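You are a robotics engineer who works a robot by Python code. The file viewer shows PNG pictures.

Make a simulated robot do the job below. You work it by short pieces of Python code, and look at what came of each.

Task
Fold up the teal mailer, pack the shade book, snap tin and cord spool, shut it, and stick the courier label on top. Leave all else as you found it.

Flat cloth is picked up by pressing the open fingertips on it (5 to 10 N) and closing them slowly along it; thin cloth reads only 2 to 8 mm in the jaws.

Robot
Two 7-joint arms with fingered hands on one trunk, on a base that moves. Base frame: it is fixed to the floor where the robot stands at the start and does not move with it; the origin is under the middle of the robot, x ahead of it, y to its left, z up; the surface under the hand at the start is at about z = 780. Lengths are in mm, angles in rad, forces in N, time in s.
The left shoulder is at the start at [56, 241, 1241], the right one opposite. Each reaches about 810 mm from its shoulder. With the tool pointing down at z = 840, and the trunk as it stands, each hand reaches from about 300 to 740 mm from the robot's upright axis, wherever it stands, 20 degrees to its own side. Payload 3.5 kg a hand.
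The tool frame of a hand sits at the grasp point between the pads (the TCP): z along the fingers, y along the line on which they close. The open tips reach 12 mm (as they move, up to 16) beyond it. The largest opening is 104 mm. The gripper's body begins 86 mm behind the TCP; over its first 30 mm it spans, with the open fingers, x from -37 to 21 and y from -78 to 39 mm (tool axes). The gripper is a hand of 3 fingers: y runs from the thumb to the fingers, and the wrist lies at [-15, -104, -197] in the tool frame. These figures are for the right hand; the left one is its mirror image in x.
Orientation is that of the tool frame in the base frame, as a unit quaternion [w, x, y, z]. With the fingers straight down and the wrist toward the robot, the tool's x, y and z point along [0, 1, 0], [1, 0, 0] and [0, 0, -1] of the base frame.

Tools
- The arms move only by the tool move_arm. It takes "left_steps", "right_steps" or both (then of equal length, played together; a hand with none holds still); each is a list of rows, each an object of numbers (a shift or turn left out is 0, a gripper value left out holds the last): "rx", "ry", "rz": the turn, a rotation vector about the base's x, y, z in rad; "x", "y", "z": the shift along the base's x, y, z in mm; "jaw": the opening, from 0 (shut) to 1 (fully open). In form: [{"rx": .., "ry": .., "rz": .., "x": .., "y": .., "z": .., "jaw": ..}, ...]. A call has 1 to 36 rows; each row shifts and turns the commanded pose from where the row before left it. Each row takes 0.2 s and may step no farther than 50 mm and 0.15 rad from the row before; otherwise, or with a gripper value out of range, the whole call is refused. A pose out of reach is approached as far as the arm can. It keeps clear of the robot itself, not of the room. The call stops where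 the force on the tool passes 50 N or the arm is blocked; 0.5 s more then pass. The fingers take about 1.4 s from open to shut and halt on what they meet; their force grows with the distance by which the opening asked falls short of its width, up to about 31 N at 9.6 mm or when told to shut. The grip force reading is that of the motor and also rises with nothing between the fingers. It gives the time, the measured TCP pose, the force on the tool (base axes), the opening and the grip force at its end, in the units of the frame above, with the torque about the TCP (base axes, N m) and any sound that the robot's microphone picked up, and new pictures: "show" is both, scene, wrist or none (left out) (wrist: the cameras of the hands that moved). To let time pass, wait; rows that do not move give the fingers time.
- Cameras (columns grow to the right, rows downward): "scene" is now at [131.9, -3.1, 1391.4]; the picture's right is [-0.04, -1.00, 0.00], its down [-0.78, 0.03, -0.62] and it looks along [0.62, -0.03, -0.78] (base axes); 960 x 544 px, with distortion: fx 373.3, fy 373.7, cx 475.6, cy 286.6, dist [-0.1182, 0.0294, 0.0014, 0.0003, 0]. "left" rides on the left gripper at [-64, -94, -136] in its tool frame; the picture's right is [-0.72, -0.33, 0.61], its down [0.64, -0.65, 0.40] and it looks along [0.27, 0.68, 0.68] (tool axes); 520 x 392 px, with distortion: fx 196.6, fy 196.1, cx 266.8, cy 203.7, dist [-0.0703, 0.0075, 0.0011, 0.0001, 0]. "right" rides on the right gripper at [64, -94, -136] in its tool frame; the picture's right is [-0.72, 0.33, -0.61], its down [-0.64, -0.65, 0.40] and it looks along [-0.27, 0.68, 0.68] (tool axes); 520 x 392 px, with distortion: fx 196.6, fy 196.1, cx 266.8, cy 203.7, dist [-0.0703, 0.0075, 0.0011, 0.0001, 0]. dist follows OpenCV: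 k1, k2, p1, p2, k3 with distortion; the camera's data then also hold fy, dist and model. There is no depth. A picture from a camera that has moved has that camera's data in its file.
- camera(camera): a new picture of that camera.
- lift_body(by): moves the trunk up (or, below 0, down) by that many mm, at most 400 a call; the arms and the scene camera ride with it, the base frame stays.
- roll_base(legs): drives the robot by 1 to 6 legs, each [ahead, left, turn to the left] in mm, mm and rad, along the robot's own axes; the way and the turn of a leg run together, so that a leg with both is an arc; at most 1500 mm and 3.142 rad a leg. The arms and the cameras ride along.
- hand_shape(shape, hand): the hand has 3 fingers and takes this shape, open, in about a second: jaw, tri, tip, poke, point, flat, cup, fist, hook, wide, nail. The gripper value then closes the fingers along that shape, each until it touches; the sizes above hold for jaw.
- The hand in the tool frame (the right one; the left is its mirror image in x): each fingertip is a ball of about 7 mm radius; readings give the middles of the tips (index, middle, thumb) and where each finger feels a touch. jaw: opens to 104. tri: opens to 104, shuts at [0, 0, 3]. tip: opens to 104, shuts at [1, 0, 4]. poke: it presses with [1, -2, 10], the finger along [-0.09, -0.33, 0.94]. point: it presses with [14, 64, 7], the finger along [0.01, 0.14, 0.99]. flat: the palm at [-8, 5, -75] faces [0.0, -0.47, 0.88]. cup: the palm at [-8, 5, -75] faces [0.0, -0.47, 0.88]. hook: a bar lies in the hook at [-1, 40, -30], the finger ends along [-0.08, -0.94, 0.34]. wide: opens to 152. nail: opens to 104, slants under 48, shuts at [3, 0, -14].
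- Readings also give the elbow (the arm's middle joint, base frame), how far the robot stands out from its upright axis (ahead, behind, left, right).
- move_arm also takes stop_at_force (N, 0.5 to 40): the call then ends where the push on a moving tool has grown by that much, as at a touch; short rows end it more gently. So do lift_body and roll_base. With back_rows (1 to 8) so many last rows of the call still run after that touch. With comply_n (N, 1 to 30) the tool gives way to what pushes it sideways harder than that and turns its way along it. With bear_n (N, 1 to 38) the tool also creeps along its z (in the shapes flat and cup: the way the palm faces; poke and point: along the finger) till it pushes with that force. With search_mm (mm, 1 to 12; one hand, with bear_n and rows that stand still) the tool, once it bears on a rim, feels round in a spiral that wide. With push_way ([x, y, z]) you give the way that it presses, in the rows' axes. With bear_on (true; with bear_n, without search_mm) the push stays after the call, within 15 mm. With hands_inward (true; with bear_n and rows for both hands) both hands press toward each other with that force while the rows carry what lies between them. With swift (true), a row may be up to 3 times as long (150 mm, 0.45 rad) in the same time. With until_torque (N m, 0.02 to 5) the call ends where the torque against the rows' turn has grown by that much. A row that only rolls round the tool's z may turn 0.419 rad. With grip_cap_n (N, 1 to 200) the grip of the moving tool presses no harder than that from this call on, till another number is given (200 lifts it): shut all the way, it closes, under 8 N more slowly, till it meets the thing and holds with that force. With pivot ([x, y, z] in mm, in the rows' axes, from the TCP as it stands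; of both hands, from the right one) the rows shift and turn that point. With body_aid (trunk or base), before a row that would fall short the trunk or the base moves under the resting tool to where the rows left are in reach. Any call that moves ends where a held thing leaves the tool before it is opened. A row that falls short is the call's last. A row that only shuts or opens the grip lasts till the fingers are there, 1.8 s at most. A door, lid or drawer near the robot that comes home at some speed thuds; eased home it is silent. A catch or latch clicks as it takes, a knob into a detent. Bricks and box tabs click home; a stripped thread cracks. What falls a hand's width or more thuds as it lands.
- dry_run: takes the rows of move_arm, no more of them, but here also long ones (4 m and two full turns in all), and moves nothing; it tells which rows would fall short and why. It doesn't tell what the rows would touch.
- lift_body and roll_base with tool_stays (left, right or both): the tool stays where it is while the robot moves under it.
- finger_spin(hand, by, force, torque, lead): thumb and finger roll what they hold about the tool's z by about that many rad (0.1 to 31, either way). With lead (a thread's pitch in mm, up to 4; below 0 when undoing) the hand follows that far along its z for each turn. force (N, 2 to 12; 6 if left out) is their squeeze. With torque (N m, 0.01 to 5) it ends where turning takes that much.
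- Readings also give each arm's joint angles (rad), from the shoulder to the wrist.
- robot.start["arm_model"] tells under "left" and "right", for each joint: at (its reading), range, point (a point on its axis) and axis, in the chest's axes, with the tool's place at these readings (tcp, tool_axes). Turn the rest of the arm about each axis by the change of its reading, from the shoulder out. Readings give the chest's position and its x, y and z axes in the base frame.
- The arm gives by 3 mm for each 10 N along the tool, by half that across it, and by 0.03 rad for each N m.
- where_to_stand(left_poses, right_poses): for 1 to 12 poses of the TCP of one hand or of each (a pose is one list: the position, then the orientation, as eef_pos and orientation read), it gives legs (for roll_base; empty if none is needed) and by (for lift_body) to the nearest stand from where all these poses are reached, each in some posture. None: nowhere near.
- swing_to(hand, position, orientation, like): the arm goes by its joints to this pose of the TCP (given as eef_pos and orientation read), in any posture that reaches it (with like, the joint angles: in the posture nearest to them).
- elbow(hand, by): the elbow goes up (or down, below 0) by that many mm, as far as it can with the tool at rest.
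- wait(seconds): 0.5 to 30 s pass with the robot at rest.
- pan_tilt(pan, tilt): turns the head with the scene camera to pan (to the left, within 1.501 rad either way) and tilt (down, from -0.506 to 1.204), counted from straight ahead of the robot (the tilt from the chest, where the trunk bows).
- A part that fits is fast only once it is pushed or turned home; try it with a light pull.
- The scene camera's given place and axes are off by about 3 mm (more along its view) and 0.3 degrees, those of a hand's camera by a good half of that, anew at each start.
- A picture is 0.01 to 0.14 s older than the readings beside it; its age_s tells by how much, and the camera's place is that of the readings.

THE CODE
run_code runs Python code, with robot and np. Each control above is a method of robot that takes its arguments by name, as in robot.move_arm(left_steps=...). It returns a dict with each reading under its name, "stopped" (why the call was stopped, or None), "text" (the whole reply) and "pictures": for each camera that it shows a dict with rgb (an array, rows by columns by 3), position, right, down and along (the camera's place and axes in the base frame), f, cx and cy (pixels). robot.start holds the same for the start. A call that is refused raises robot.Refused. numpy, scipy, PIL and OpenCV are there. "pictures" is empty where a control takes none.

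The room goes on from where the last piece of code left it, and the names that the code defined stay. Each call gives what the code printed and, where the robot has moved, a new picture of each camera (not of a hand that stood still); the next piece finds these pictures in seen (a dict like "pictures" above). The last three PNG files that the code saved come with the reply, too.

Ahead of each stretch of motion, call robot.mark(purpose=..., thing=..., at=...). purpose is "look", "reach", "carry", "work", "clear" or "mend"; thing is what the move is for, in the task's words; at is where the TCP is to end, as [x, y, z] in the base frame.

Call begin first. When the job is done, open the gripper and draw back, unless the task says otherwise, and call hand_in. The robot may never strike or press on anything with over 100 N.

Request:
begin()

```text
The code runs in /workdir/runs/start0.
clock: 0.0
left_eef_pos: [393.5, 188.0, 1039.3]
left_orientation: [-0.001, 0.707, 0.707, 0.0]
left_ft_force: [0.8, 0.9, 0.2]
left_moment: [0.0, 0.0, -0.02]
left_width: 103.7
left_finger_force: 0.1
left_shape: jaw
left_fingertips: [[-6.4, 58.1, 3.2], [10.7, 59.1, 3.3], [0.0, -58.8, 2.4]]
left_joint angles: [0.798, 0.691, -0.628, 2.508, 0.646, -2.007, 1.04]
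left_elbow: [227.3, 420.9, 1072.1]
right_eef_pos: [531.8, -187.4, 1018.2]
right_orientation: [0.0, 0.707, 0.707, 0.0]
right_ft_force: [-0.2, 0.4, 0.6]
right_moment: [0.0, 0.03, 0.0]
right_width: 103.6
right_finger_force: 0.1
right_shape: jaw
right_fingertips: [[5.7, 57.7, 2.4], [-11.4, 59.6, 3.7], [0.0, -58.4, 2.0]]
right_joint angles: [0.862, 0.478, -0.565, 1.946, 0.473, -1.759, 0.67]
right_elbow: [263.5, -365.6, 1057.1]
trunk travel left (down, up): [-337.0, 417.0]
robot x, y, heading: [1.8, 2.2, -0.0]
stands out: [608.0, 240.0, 494.0, 438.0]
chest position: [36.3, -1.3, 1242.4]
chest axes: [[0.995, 0.0, -0.0998], [0.0, 1.0, 0.0], [0.0998, 0.0, 0.995]]
head pan, tilt: [-0.042, 0.899]
at 0 s; pictures: scene, right, left
```

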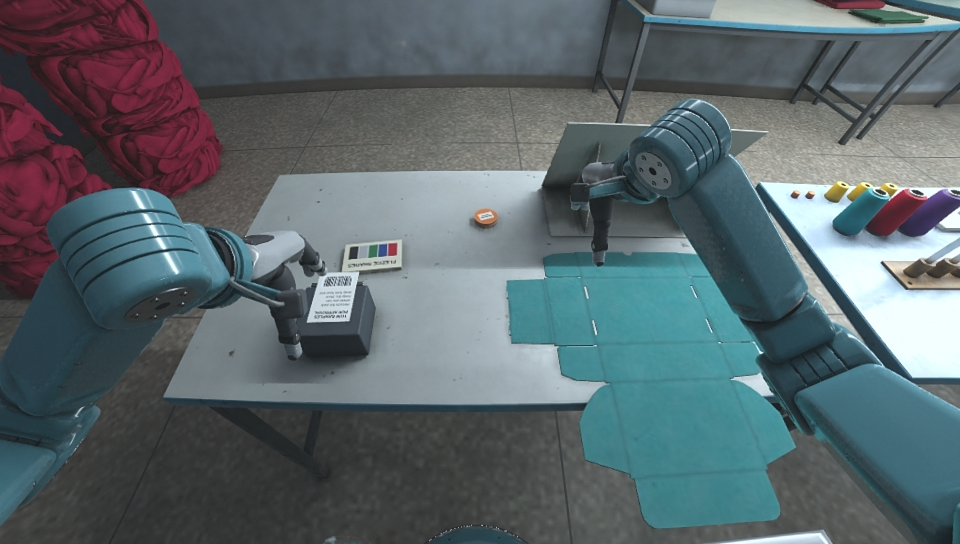

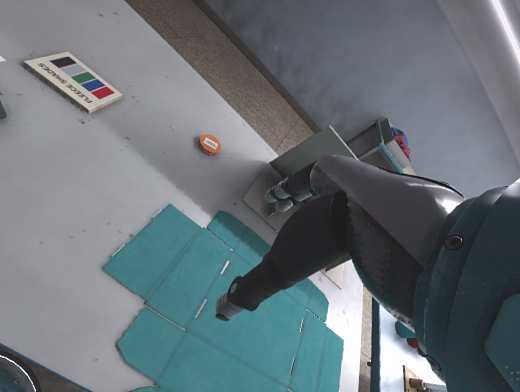

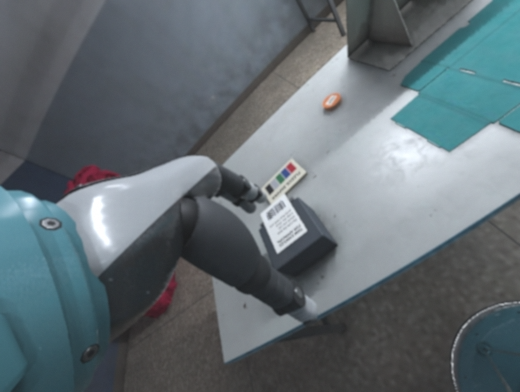

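```python
import cv2, os, json
from PIL import Image
S=robot.start
print(S.keys())
for k,v in S['pictures'].items():
    print(k,{a:(b if a!='rgb' else b.shape) for a,b in v.items()})
print(S['arm_model'])
def save(img,name,scale=1,box=None):
    if isinstance(img,dict): img=img['rgb']
    if box is not None:
        x0,y0,x1,y1=box; img=img[y0:y1,x0:x1]
    im=cv2.resize(np.ascontiguousarray(img),None,fx=scale,fy=scale,interpolation=cv2.INTER_CUBIC)
    Image.fromarray(im).save(name)
P0=S['pictures']
save(P0['scene'],'a.png',3,(470,90,860,544))
save(P0['scene'],'b.png',4,(230,160,560,400))
save(P0['right'],'c.png',3)
```

```text
dict_keys(['stopped', 'text', 'clock', 'left_eef_pos', 'left_orientation', 'left_ft_force', 'left_moment', 'left_width', 'left_finger_force', 'left_shape', 'left_fingertips', 'left_joint angles', 'left_elbow', 'right_eef_pos', 'right_orientation', 'right_ft_force', 'right_moment', 'right_width', 'right_finger_force', 'right_shape', 'right_fingertips', 'right_joint angles', 'right_elbow', 'trunk travel left (down, up)', 'robot x, y, heading', 'stands out', 'chest position', 'chest axes', 'head pan, tilt', 'pictures', 'arm_model'])
scene {'position': array([ 131.9,   -3.1, 1391.4]), 'right': array([-0.0412, -0.9992,  0.    ]), 'down': array([-0.7819,  0.0322, -0.6225]), 'along': array([ 0.622 , -0.0256, -0.7826]), 'f': 373.3, 'cx': 475.6, 'cy': 286.6, 'fy': 373.7, 'dist': array([-0.1182,  0.0294,  0.0014,  0.0003,  0.    ]), 'model': 'radial', 'age_s': 0.048, 'rgb': (544, 960, 3)}
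right {'position': array([ 437.7, -123.7, 1155.4]), 'right': array([ 0.3276, -0.7187,  0.6133]), 'down': array([-0.6514, -0.6419, -0.4044]), 'along': array([ 0.6844, -0.267 , -0.6785]), 'f': 196.6, 'cx': 266.8, 'cy': 203.7, 'fy': 196.1, 'dist': array([-0.0703,  0.0075,  0.0011,  0.0001,  0.    ]), 'model': 'radial', 'age_s': 0.044, 'rgb': (392, 520, 3)}
left {'position': array([ 299.3,  125. , 1174.1]), 'right': array([-0.3266, -0.7197, -0.6126]), 'down': array([-0.6536,  0.6401, -0.4037]), 'along': array([ 0.6827,  0.2686, -0.6795]), 'f': 196.6, 'cx': 266.8, 'cy': 203.7, 'fy': 196.1, 'dist': array([-0.0703,  0.0075,  0.0011,  0.0001,  0.    ]), 'model': 'radial', 'age_s': 0.049, 'rgb': (392, 520, 3)}
{'left': {'at': [0.79709, 0.69167, -0.62762, 2.50751, 0.6463, -2.0073, 1.04039], 'range': [[-1.15192, 2.96706], [-0.40143, 2.56563], [-2.56563, 2.56563], [0.03491, 2.51327], [-2.86234, 2.86234], [-2.00713, 2.00713], [-3.00197, 3.00197]], 'point': [[20.0, 173.5, 0.0], [20.0, 240.5, 0.0], [69.9, 298.2, -48.7], [210.1, 419.9, -153.2], [243.2, 350.6, -99.6], [252.7, 202.6, 18.0], [290.0, 202.6, -22.4]], 'axis': [[0.0, -1.0, 0.0], [0.6988, 0.0, 0.7154], [-0.5509, -0.6378, 0.5382], [-0.041, -0.6234, -0.7808], [-0.05, 0.7818, -0.6215], [-0.6337, -0.5058, -0.5853], [-0.6784, -0.0001, 0.7347]], 'slides': [False, False, False, False, False, False, False], 'tcp': [376.3, 187.6, -167.8], 'tool_axes': [[-0.0001, 1.0, 0.0], [0.995, 0.0001, 0.0997], [0.0997, 0.0001, -0.995]]}, 'right': {'at': [0.86149, 0.4777, -0.56531, 1.94604, 0.47298, -1.75859, 0.67073], 'range': [[-1.15192, 2.96706], [-0.40143, 2.56563], [-2.56563, 2.56563], [0.03491, 2.51327], [-2.86234, 2.86234], [-2.00713, 2.00713], [-3.00197, 3.00197]], 'point': [[20.0, -173.5, 0.0], [20.0, -240.5, 0.0], [81.0, -282.1, -52.3], [244.4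, -365.5, -160.6], [309.3, -318.3, -112.3], [392.3, -202.7, 12.4], [429.6, -202.7, -28.0]], 'axis': [[0.0, -1.0, 0.0], [-0.6513, 0.0, -0.7588], [0.6739, -0.4597, -0.5784], [0.0543, -0.7499, 0.6593], [0.4385, 0.6111, 0.659], [0.457, -0.783, 0.422], [0.6784, -0.0001, -0.7347]], 'slides': [False, False, False, False, False, False, False], 'tcp': [515.8, -187.6, -173.4], 'tool_axes': [[-0.0004, 1.0, -0.0005], [0.995, 0.0005, 0.0996], [0.0996, -0.0004, -0.995]]}}
at 0 s; pictures: a.png, b.png, c.png
```

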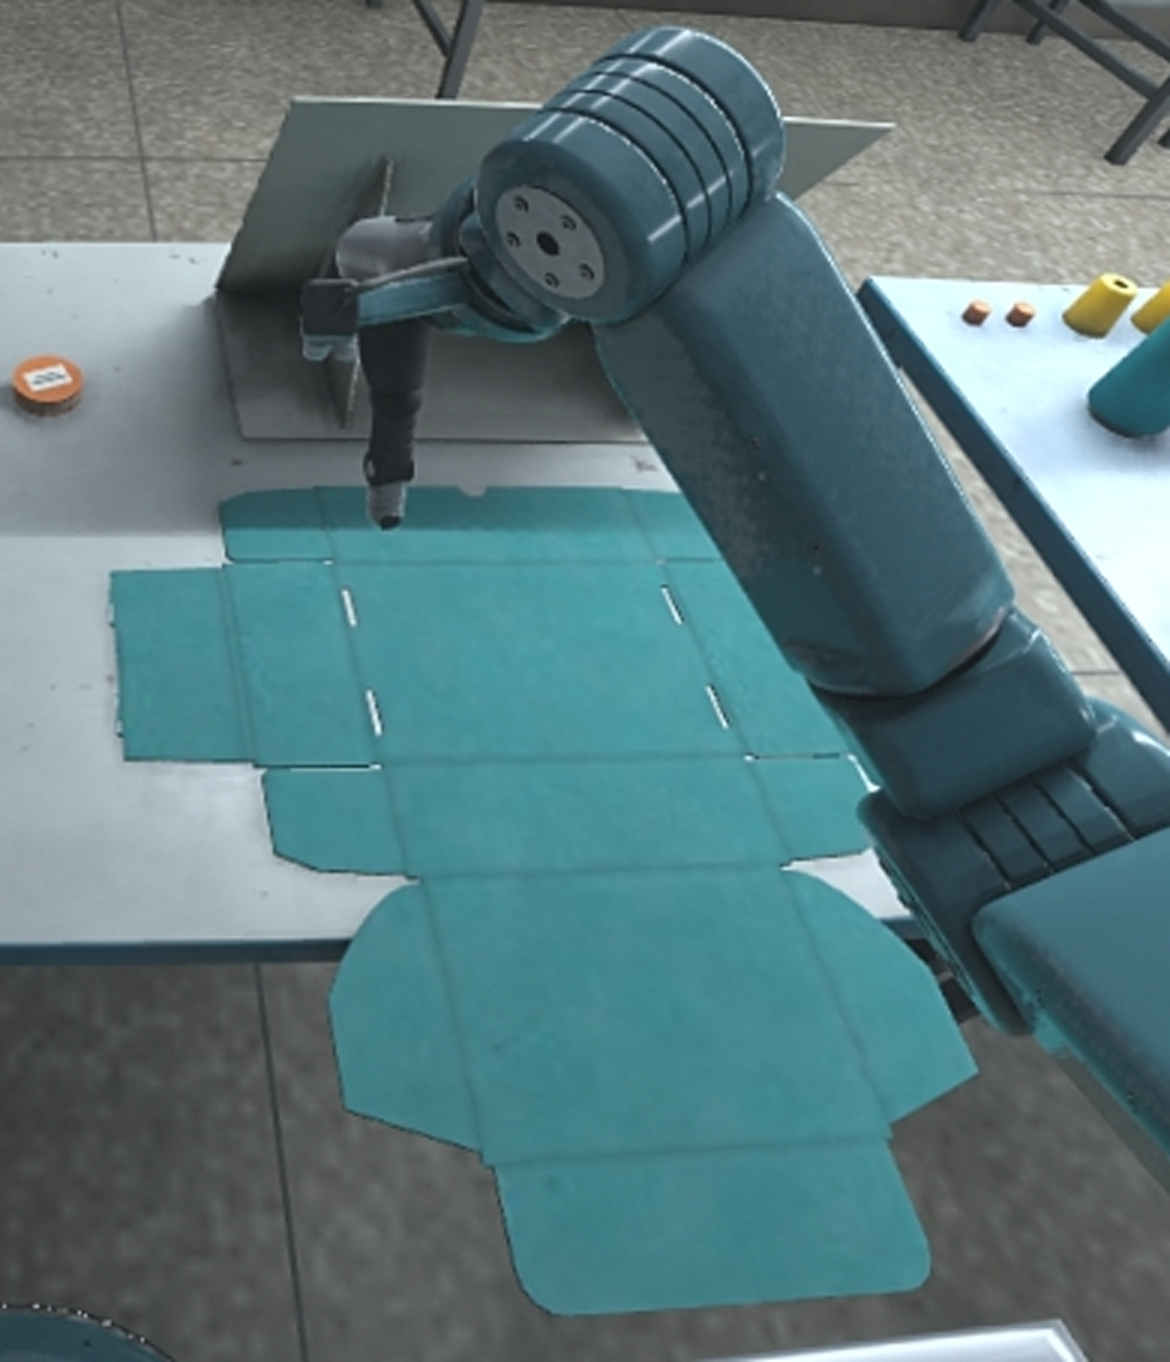

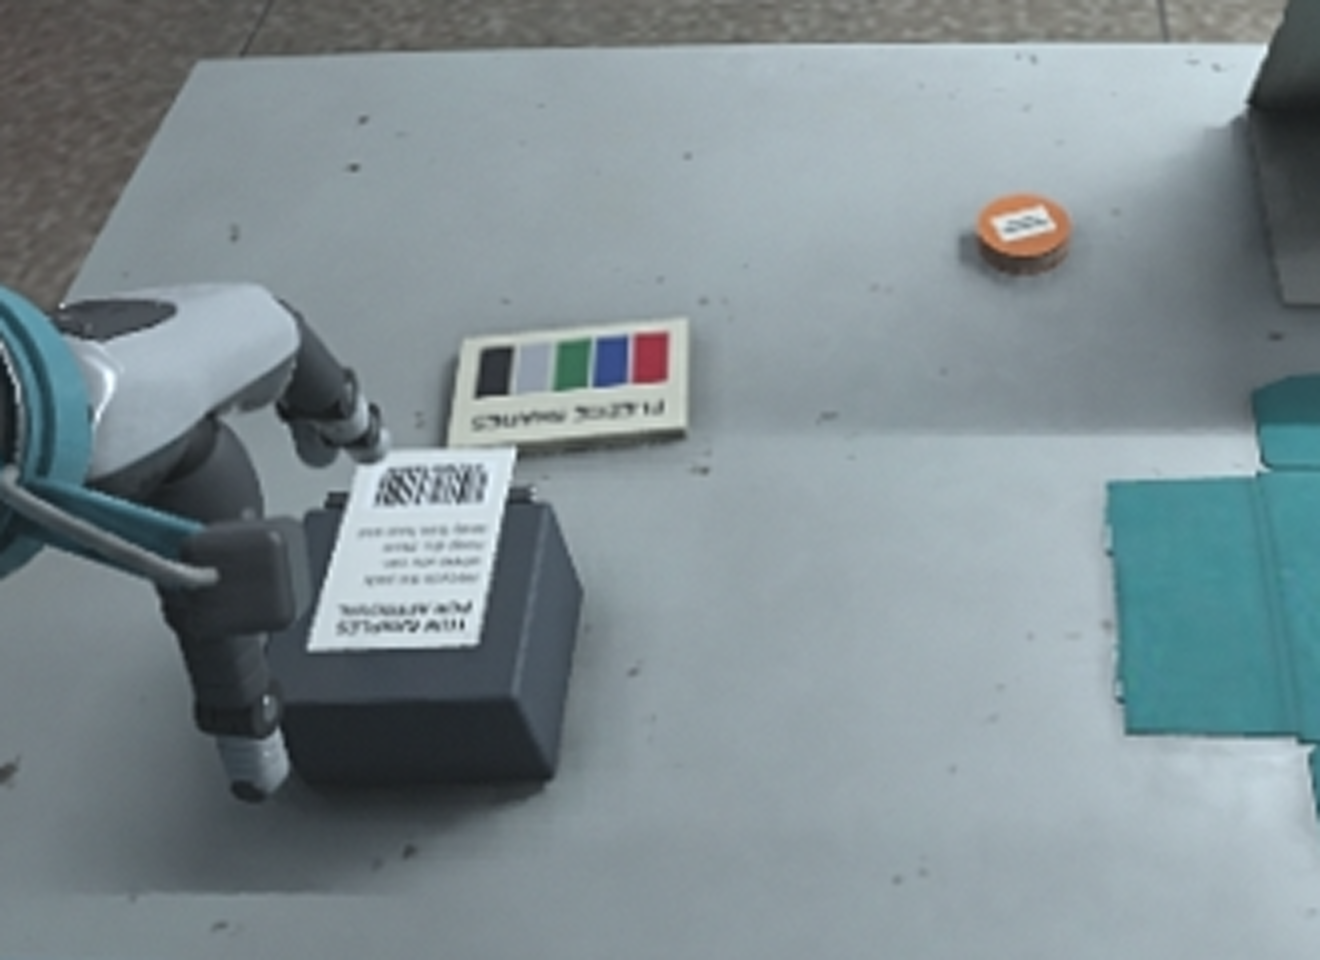

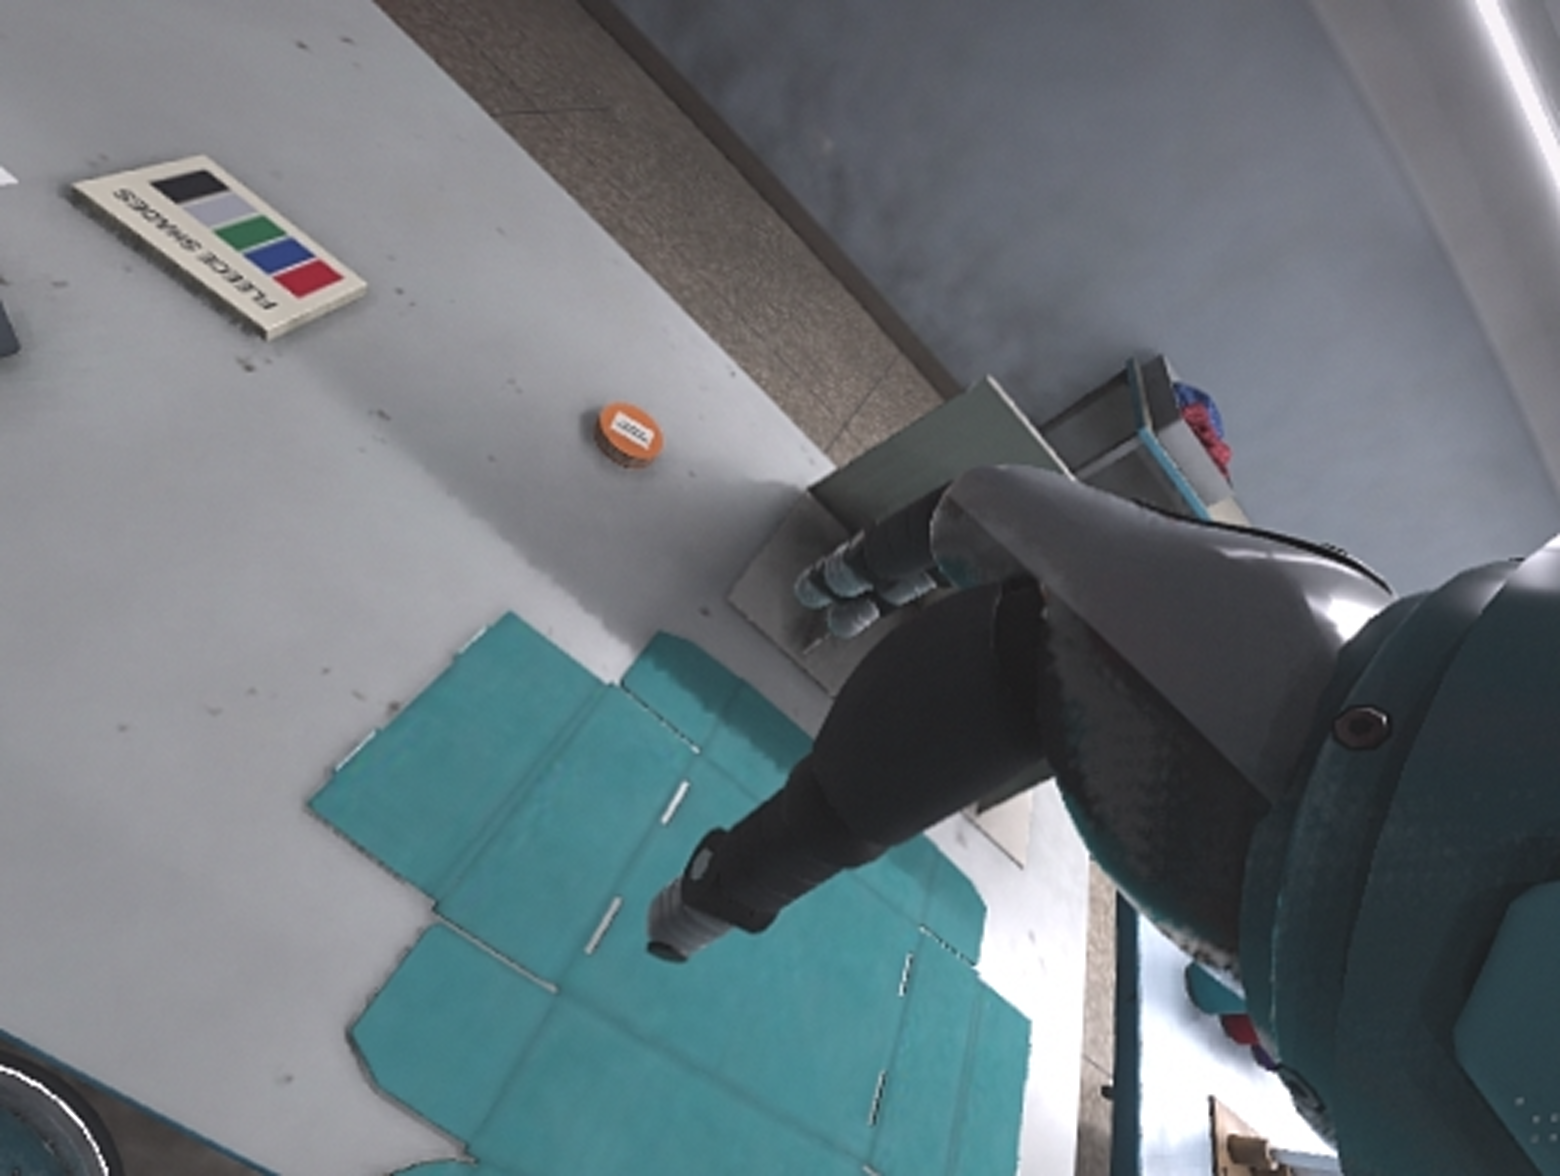

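```python
def K_of(c): return np.array([[c['f'],0,c['cx']],[0,c['fy'],c['cy']],[0,0,1.]])
def Rc(c): return np.array([c['right'],c['down'],c['along']])
def ray(c,u,v):
    p=cv2.undistortPointsIter(np.array([[[u,v]]],float),K_of(c),np.array(c['dist'],float),None,None,(cv2.TERM_CRITERIA_COUNT|cv2.TERM_CRITERIA_EPS,100,1e-9))[0,0]
    d=Rc(c).T@np.array([p[0],p[1],1.]); return d/np.linalg.norm(d)
def hit(c,u,v,z=780):
    d=ray(c,u,v); o=np.array(c['position']); return o+d*(z-o[2])/d[2]
def proj(c,P):
    P=np.atleast_2d(np.array(P,float)); q=(P-np.array(c['position']))@Rc(c).T
    uv,_=cv2.projectPoints(q,np.zeros(3),np.zeros(3),K_of(c),np.array(c['dist'],float)); return uv[:,0,:]
def tri(obs):
    A=np.zeros((3,3));b=np.zeros(3)
    for c,u,v in obs:
        d=ray(c,u,v);M=np.eye(3)-np.outer(d,d);A+=M;b+=M@np.array(c['position'])
    p=np.linalg.solve(A,b)
    return p,[float(np.linalg.norm(np.cross(p-np.array(c['position']),ray(c,u,v)))) for c,u,v in obs]
def ortho(c,x0,x1,y0,y1,z=780,s=2,name=None,grid=50):
    # image: up = +x, left = +y
    xs=np.arange(x1,x0,-1/s); ys=np.arange(y1,y0,-1/s)
    X,Y=np.meshgrid(xs,ys,indexing='ij')
    P=np.stack([X.ravel(),Y.ravel(),np.full(X.size,z)],1)
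    q=(P-np.array(c['position']))@Rc(c).T
    a=q[:,0]/q[:,2];b=q[:,1]/q[:,2];r2=a*a+b*b;k=c['dist']
    f=1+k[0]*r2+k[1]*r2*r2
    u=(a*f+2*k[2]*a*b+k[3]*(r2+2*a*a))*c['f']+c['cx']; v=(b*f+k[2]*(r2+2*b*b)+2*k[3]*a*b)*c['fy']+c['cy']
    u[q[:,2]<1]=-1
    im=cv2.remap(c['rgb'],u.reshape(X.shape).astype('f4'),v.reshape(X.shape).astype('f4'),cv2.INTER_CUBIC)
    if grid:
        ov=im.copy()
        for x in np.arange(np.ceil(x0/grid)*grid,x1,grid):
            r=int((x1-x)*s); cv2.line(ov,(0,r),(im.shape[1],r),(255,255,0),1); cv2.putText(im,str(int(x)),(2,r-2),0,0.45,(255,0,0),1); cv2.putText(ov,str(int(x)),(2,r-2),0,0.45,(255,0,0),1)
        for y in np.arange(np.ceil(y0/grid)*grid,y1,grid):
            r=int((y1-y)*s); cv2.line(ov,(r,0),(r,im.shape[0]),(255,255,0),1); cv2.putText(im,str(int(y)),(r+2,12),0,0.45,(255,0,0),1); cv2.putText(ov,str(int(y)),(r+2,12),0,0.45,(255,0,0),1)
        im=cv2.addWeighted(im,0.7,ov,0.3,0)
    if name: Image.fromarray(im).save(name)
    return im
np.set_printoptions(precision=1,suppress=True,linewidth=160)
ortho(P0['scene'],50,950,-700,0,782,1.8,'a.png')
ortho(P0['scene'],250,1000,-150,650,780,1.6,'b.png')
save(P0['left'],'c.png',3)
sc=P0['scene'];rc=P0['right'];lc=P0['left']
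print(tri([(sc,470+111/3,90+573/3),(rc,511/3,611/3)]))
print(tri([(sc,470+125/3,90+759/3),(rc,308/3,803/3)]))
print(tri([(sc,470+380/3,90+767/3),(rc,557/3,990/3)]))
```

```text
(array([638.4, -89.7, 772.6]), [2.4095153529887288, 2.409515352988793])
(array([484.2, -84.1, 775. ]), [1.9516069600201436, 1.951606960020135])
(array([ 471.4, -247.5,  771.4]), [0.9384310048346873, 0.9384310048348096])
at 0 s; pictures: a.png, b.png, c.png
```

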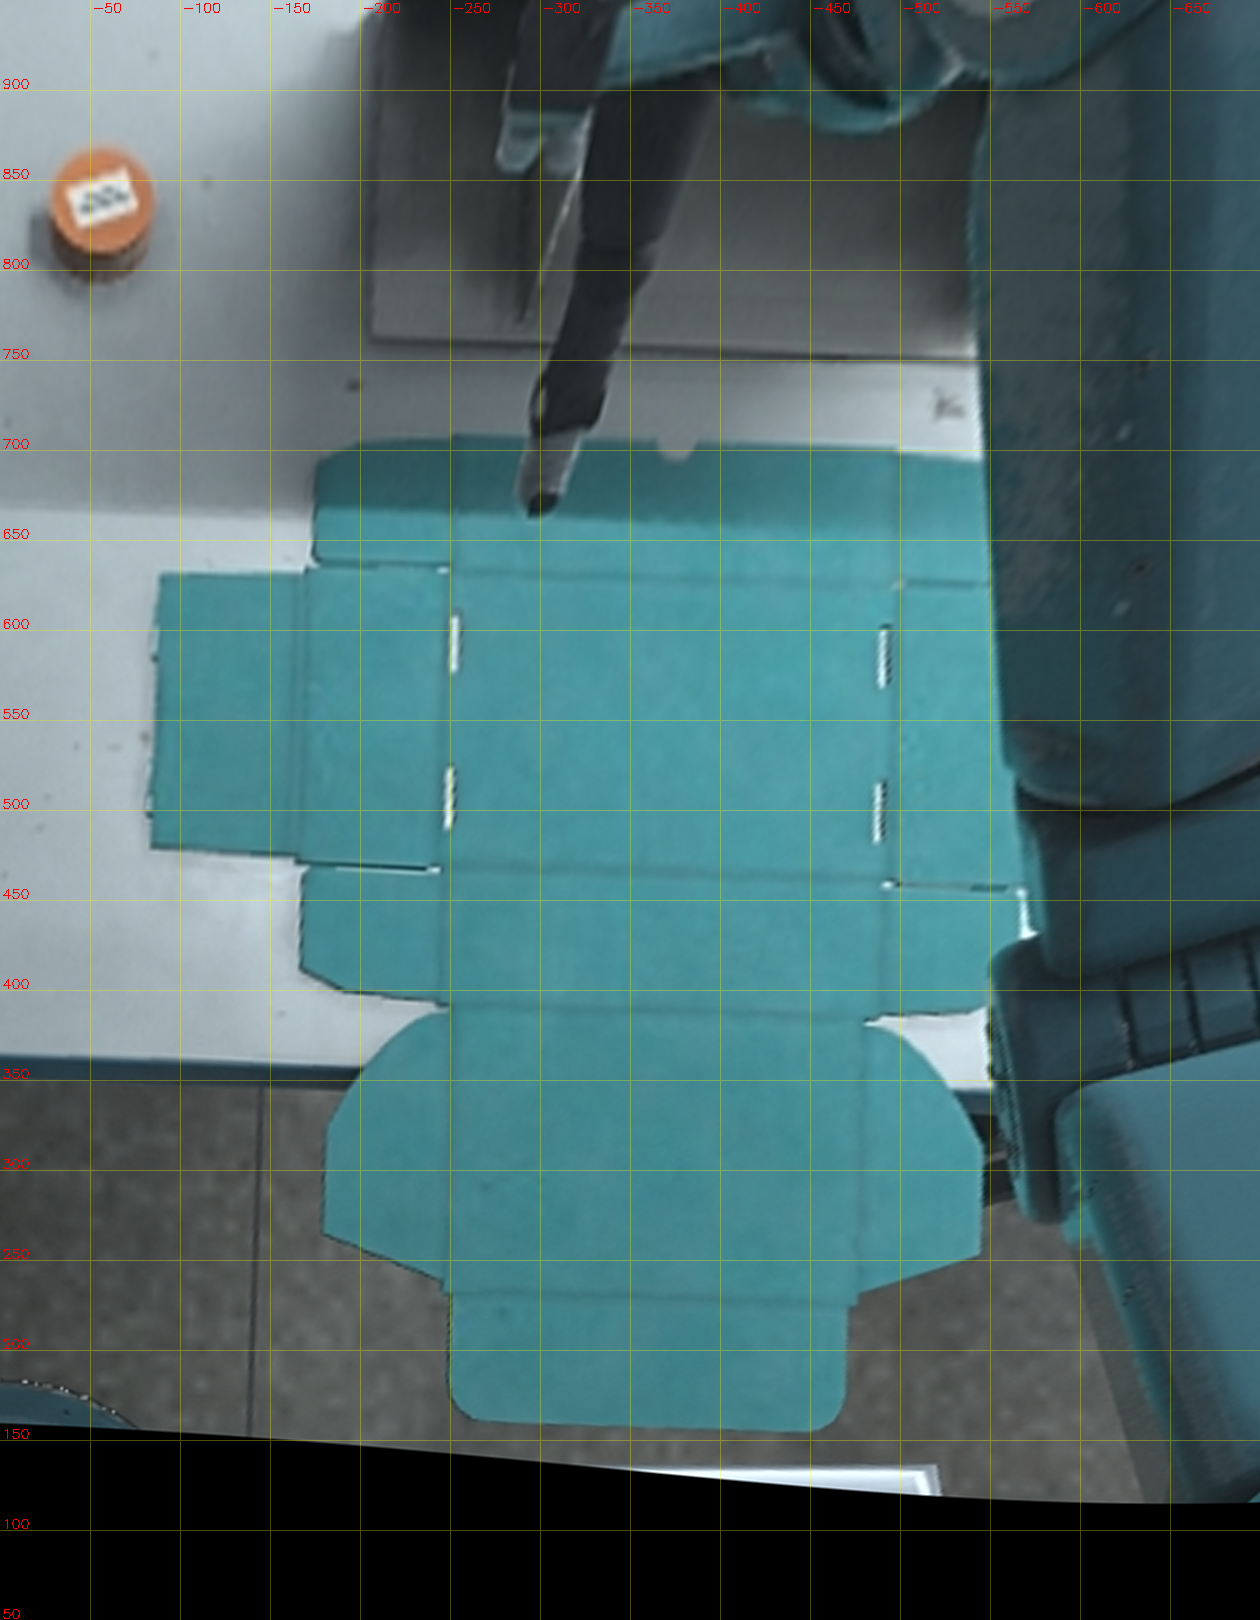

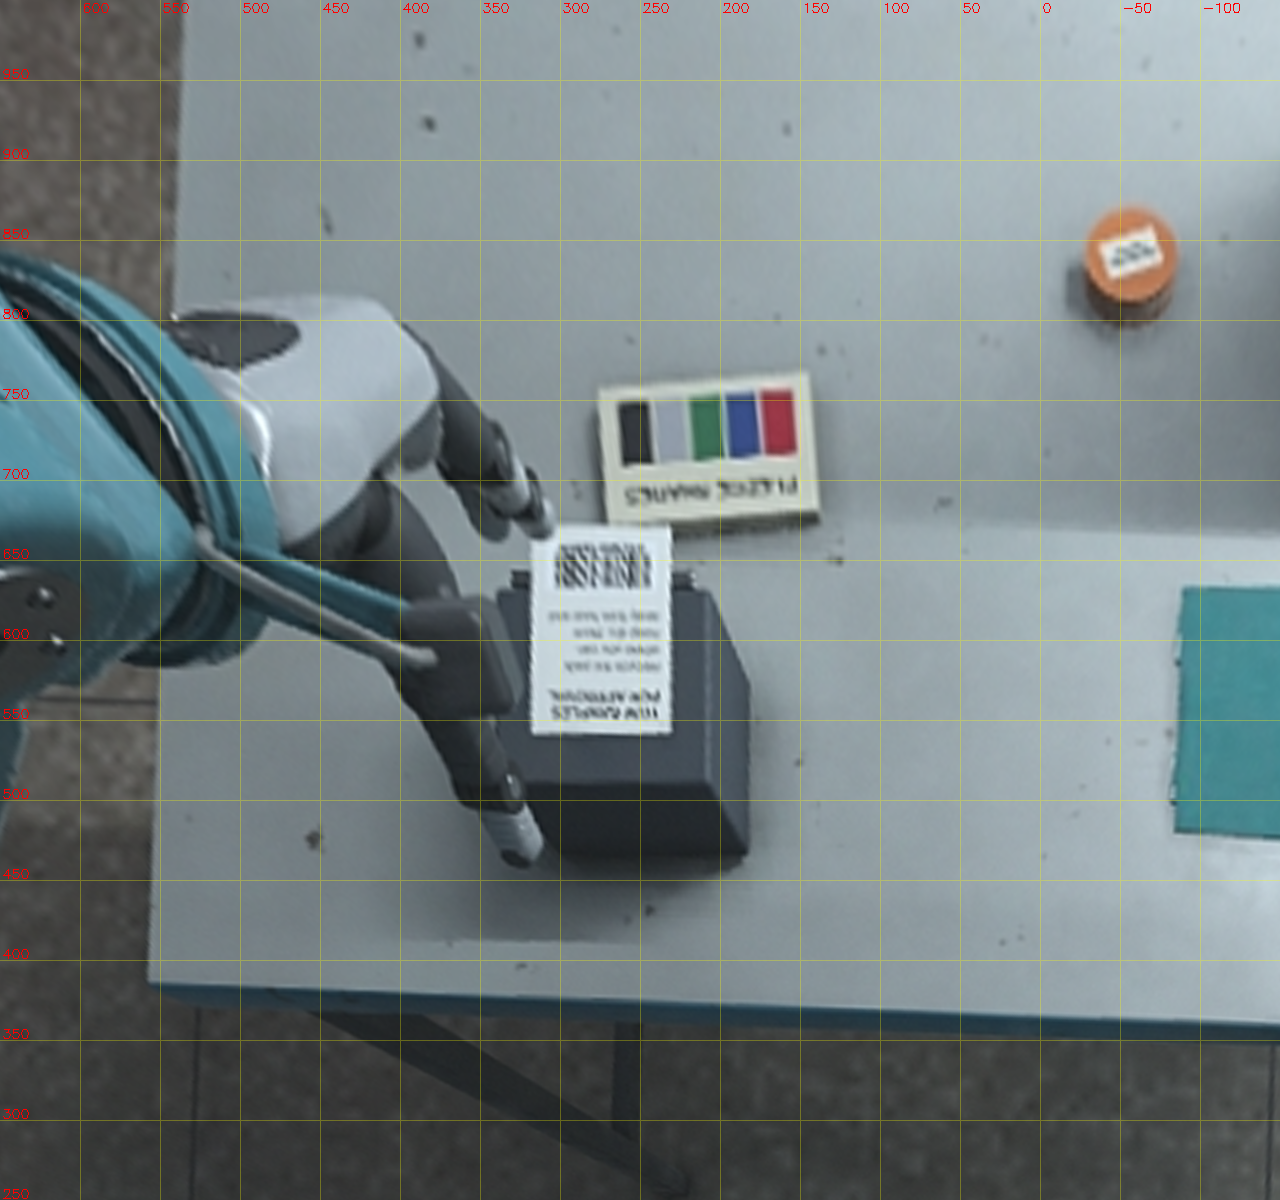

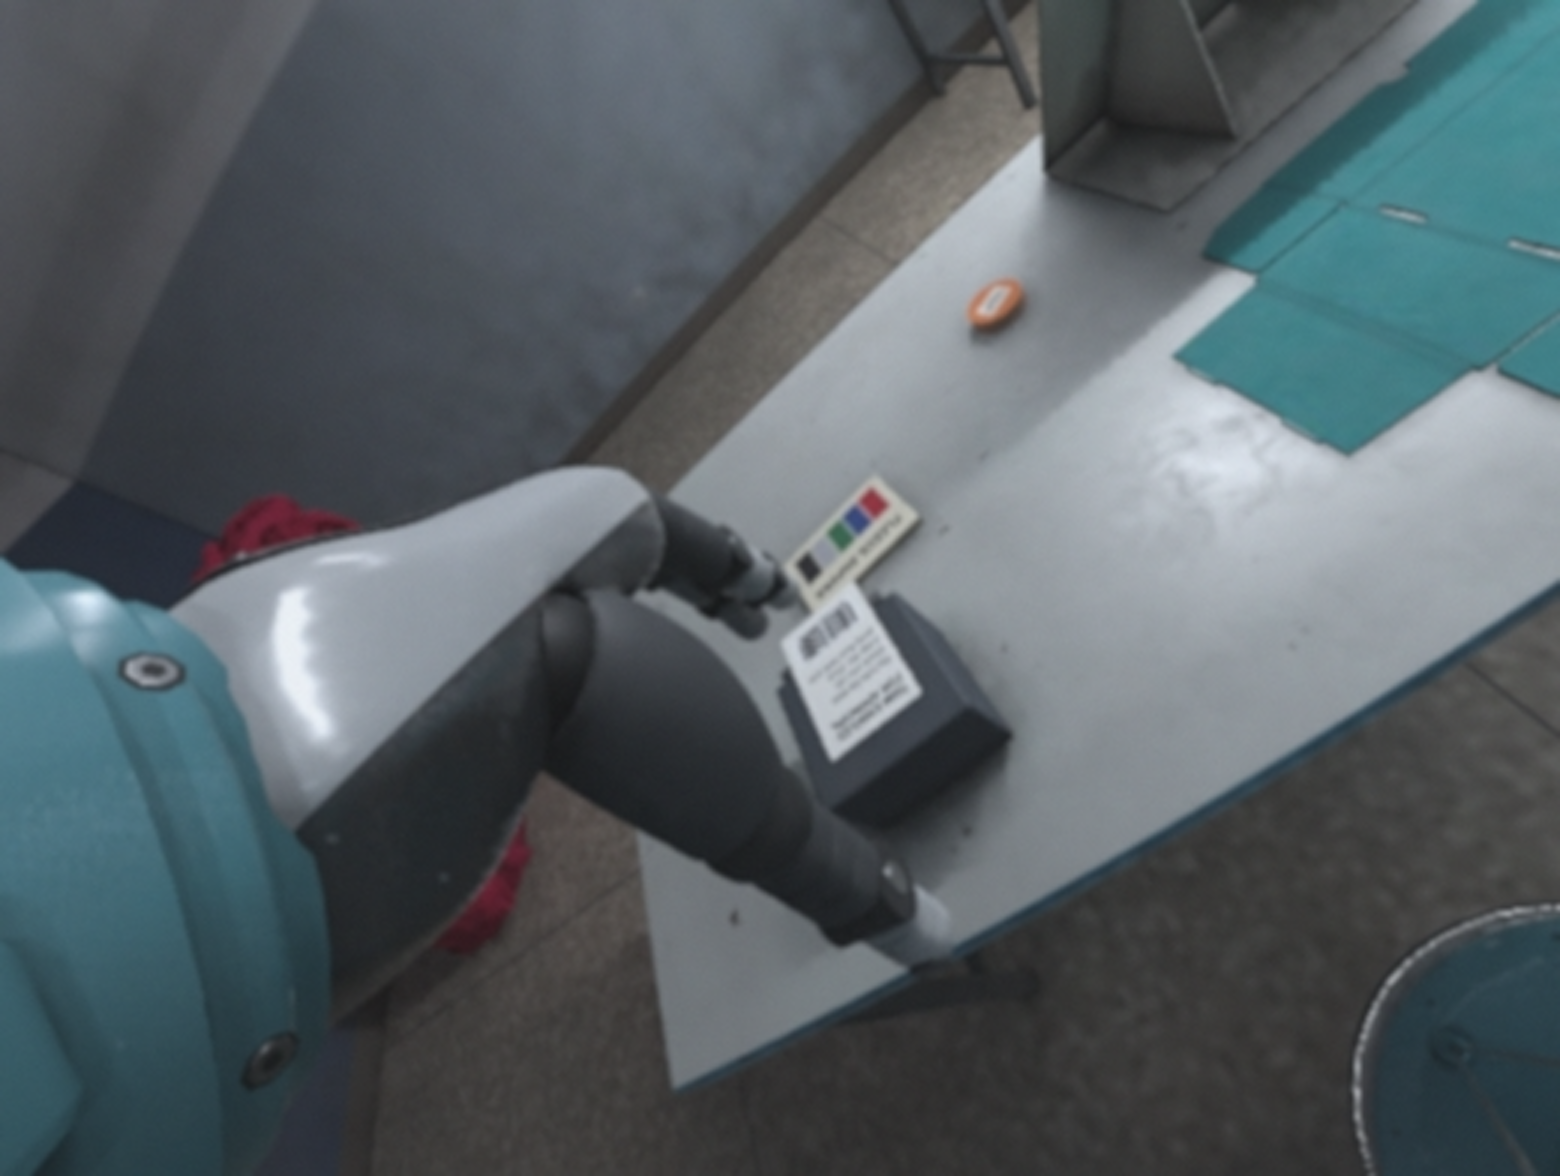

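```python
robot.mark(purpose="look",thing="snap tin and the room on the right",at=[531.8,-187.4,1018.2])
r=robot.pan_tilt(pan=-1.15,tilt=1.0)
print(r['text'])
P1=r['pictures']['scene']
save(P1,'a.png',1.8)
```

```text
clock: 1.7
left_eef_pos: [393.5, 188.0, 1039.3]
left_orientation: [-0.001, 0.707, 0.707, 0.0]
left_ft_force: [-0.7, 0.0, -0.3]
left_moment: [0.01, -0.01, -0.03]
left_width: 103.7
left_finger_force: 0.1
left_shape: jaw
left_fingertips: [[-6.4, 58.1, 3.2], [10.7, 59.1, 3.3], [0.0, -58.8, 2.4]]
left_joint angles: [0.798, 0.691, -0.628, 2.508, 0.646, -2.007, 1.04]
left_elbow: [227.3, 420.9, 1072.1]
right_eef_pos: [531.8, -187.4, 1018.2]
right_orientation: [0.0, 0.707, 0.707, 0.0]
right_ft_force: [0.1, 0.4, 0.1]
right_moment: [-0.02, -0.01, 0.0]
right_width: 103.6
right_finger_force: 0.0
right_shape: jaw
right_fingertips: [[5.7, 57.7, 2.4], [-11.4, 59.6, 3.7], [0.0, -58.4, 2.0]]
right_joint angles: [0.862, 0.478, -0.565, 1.946, 0.473, -1.759, 0.67]
right_elbow: [263.5, -365.6, 1057.1]
trunk travel left (down, up): [-337.0, 417.0]
robot x, y, heading: [1.8, 2.2, -0.0]
stands out: [608.0, 240.0, 494.0, 438.0]
chest position: [36.3, -1.3, 1242.4]
chest axes: [[0.995, 0.0, -0.0998], [0.0, 1.0, 0.0], [0.0998, 0.0, 0.995]]
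head pan, tilt: [-1.15, 1.0]
at 2 s; pictures: scene, a.png
```

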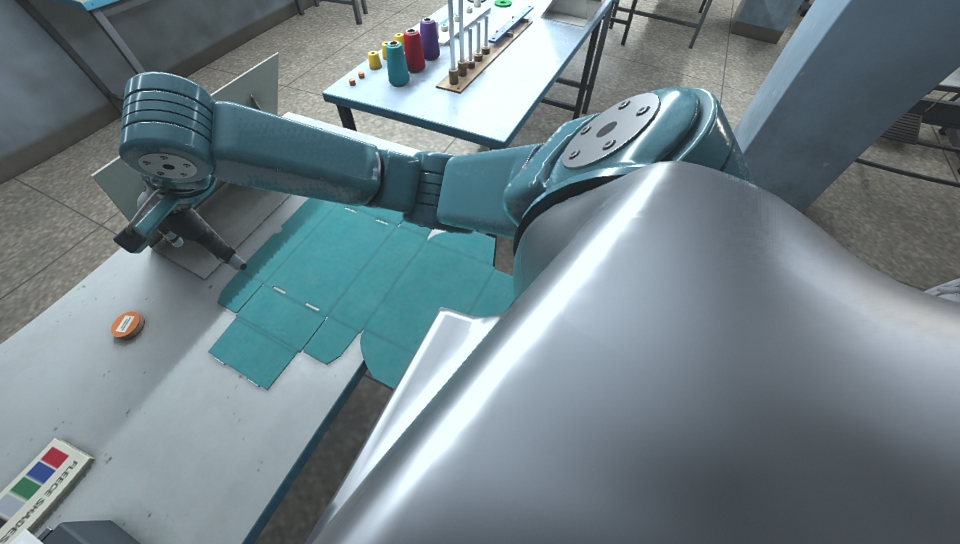

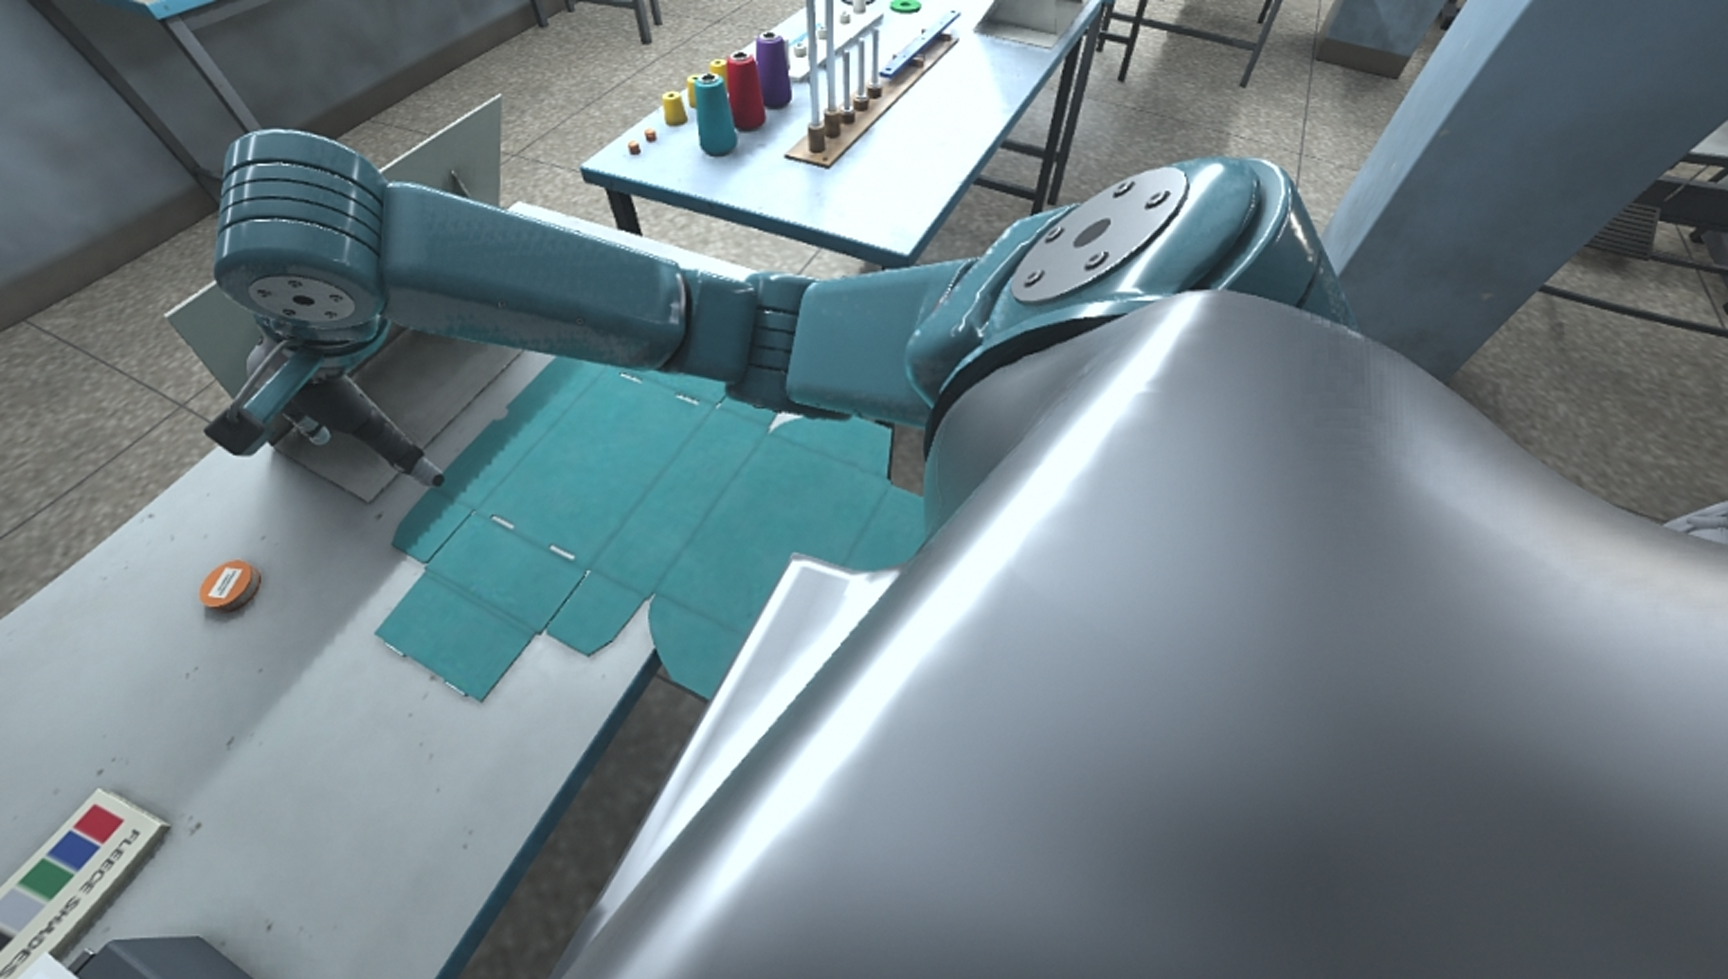

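```python
import time
from scipy.spatial.transform import Rotation as Rot, Slerp
print('pillar',hit(P1,805,208,0),hit(P1,745,175,0))
print('table right edge',hit(P1,287,113),hit(P1,418,151), 'scene',hit(sc,765,390))
print('neighbour',hit(P1,323,93),hit(P1,507,143))
print('table near edge',[hit(sc,*p) for p in [(165,398),(400,404),(580,403),(775,396)]])
print('table far edge',[hit(sc,*p) for p in [(279,175),(540,171)]])
print('rack top L',tri([(sc,568,122.5),(P1,92,175),(rc,989/3,376/3)]))
print('rack top R',tri([(sc,767.5,131.5),(P1,278,53)]))
print('rack base',hit(sc,550,236),hit(sc,542,187),hit(rc,1022/3,866/3))
print('gusset',hit(sc,585,232),tri([(sc,599,143),(sc,599,143.1),(P1,125,190)]))
AM=S['arm_model']
def fk(side,q,full=False):
    m=AM[side]; R=np.eye(3); t=np.zeros(3); pts=[];axs=[]
    for i in range(7):
        p=np.array(m['point'][i]);a=np.array(m['axis'][i]);a=a/np.linalg.norm(a)
        pts.append(R@p+t);axs.append(R@a)
        Ri=Rot.from_rotvec(a*(q[i]-m['at'][i])).as_matrix()
        t=t+R@(p-Ri@p); R=R@Ri
    P=R@np.array(m['tcp'])+t; Rt=R@np.array(m['tool_axes']).T
    return (P,Rt,np.array(pts),np.array(axs)) if full else (P,Rt)
for s in ['left','right']:
    P,Rt,pts,axs=fk(s,S[s+'_joint angles'],True)
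    C=np.array(S['chest axes']).T; c0=np.array(S['chest position'])
    print(s,C@P+c0); print((C@pts.T).T+c0); print('tool frame',((pts-P)@Rt)[4:], np.round(axs[6]@Rt,3).tolist())
print([a for a in dir(robot) if not a.startswith('_')])
```

```text
pillar [-1043.  -2125.3     0. ] [ -696.6 -2255.      0. ]
table right edge [1007.5 -750.4  780. ] [ 547.5 -735.9  780. ] scene [ 356.1 -541.3  780. ]
neighbour [ 972.9 -880.7  780. ] [ 350.2 -859.7  780. ]
table near edge [array([384.1, 551.5, 780. ]), array([369.4, 115.5, 780. ]), array([ 357.7, -190.4,  780. ]), array([ 343.4, -555.3,  780. ])]
table far edge [array([1057. ,  532.4,  780. ]), array([1028.5, -222.7,  780. ])]
rack top L (array([ 791.6, -205.1, 1050. ]), [0.3729565453792753, 1.4366740993491747, 1.1740832736094144])
rack top R (array([ 787.4, -625. , 1043.6]), [0.7693852778547793, 0.7693852778546874])
rack base [ 763.3 -205.1  780. ] [ 953.6 -216.3  780. ] [ 752.7 -623.1  780. ]
gusset [ 774.5 -292.7  780. ] (array([ 523.4, -164.6, 1157.9]), [4.621885331030697, 4.512242772283811, 9.134067463677402])
left [ 394.1  185.9 1038.2]
[[  56.2  172.2 1240.4]
 [  56.2  239.2 1240.4]
 [ 101.1  296.9 1187. ]
 [ 230.3  418.4 1069.1]
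 [ 268.5  349.1 1119.1]
 [ 289.4  201.1 1235.3]
 [ 322.5  201.1 1191.4]]
tool frame [[ 163.  -125.7  -81.1]
 [  15.  -104.5 -197.2]
 [  15.   -71.4 -153.3]] [-0.0, -0.602, -0.799]
right [ 532.3 -189.2 1018.6]
[[  56.2 -174.8 1240.4]
 [  56.2 -241.8 1240.4]
 [ 111.7 -283.4 1182.3]
 [ 263.5 -366.9 1058.4]
 [ 332.9 -319.7 1100. ]
 [ 427.9 -204.2 1215.8]
 [ 461.  -204.2 1171.9]]
tool frame [[-130.5 -199.5  -81.2]
 [ -15.1 -104.4 -197.2]
 [ -15.1  -71.3 -153.3]] [-0.0, 0.602, 0.799]
['Refused', 'start']
at 2 s; pictures: none, as the robot has not moved
```

```python
robot.mark(purpose="reach",thing="teal mailer",at=[422,-387,1018])
r=robot.pan_tilt(pan=0.0,tilt=0.9)
P2=r['pictures']['scene']
r=robot.roll_base(legs=[[-110,-200,0]])
print(r['text'])
P3=r['pictures']['scene']
save(P3,'a.png',1.8)
```

```text
clock: 5.5
left_eef_pos: [284.0, -10.2, 1038.5]
left_orientation: [-0.001, 0.706, 0.708, 0.0]
left_ft_force: [-0.2, -0.4, -0.1]
left_moment: [0.01, -0.01, -0.01]
left_width: 103.7
left_finger_force: 0.0
left_shape: jaw
left_fingertips: [[-6.4, 58.1, 3.2], [10.7, 59.1, 3.3], [0.0, -58.8, 2.4]]
left_joint angles: [0.798, 0.691, -0.628, 2.508, 0.646, -2.007, 1.04]
left_elbow: [119.4, 222.3, 1068.7]
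right_eef_pos: [422.1, -386.3, 1019.1]
right_orientation: [0.0, 0.707, 0.708, 0.0]
right_ft_force: [0.3, -0.9, 0.0]
right_moment: [0.01, 0.0, -0.02]
right_width: 103.6
right_finger_force: 0.1
right_shape: jaw
right_fingertips: [[5.7, 57.7, 2.4], [-11.4, 59.6, 3.7], [0.0, -58.4, 2.0]]
right_joint angles: [0.862, 0.478, -0.565, 1.946, 0.473, -1.759, 0.67]
right_elbow: [155.0, -565.7, 1058.1]
trunk travel left (down, up): [-337.0, 417.0]
robot x, y, heading: [-106.8, -200.7, 0.001]
stands out: [608.0, 240.0, 494.0, 438.0]
chest position: [-72.7, -198.5, 1243.1]
chest axes: [[0.995, 0.0013, -0.0995], [-0.0013, 1.0, 0.0005], [0.0995, -0.0004, 0.995]]
head pan, tilt: [0.002, 0.901]
at 6 s; pictures: scene, right, left, a.png
```

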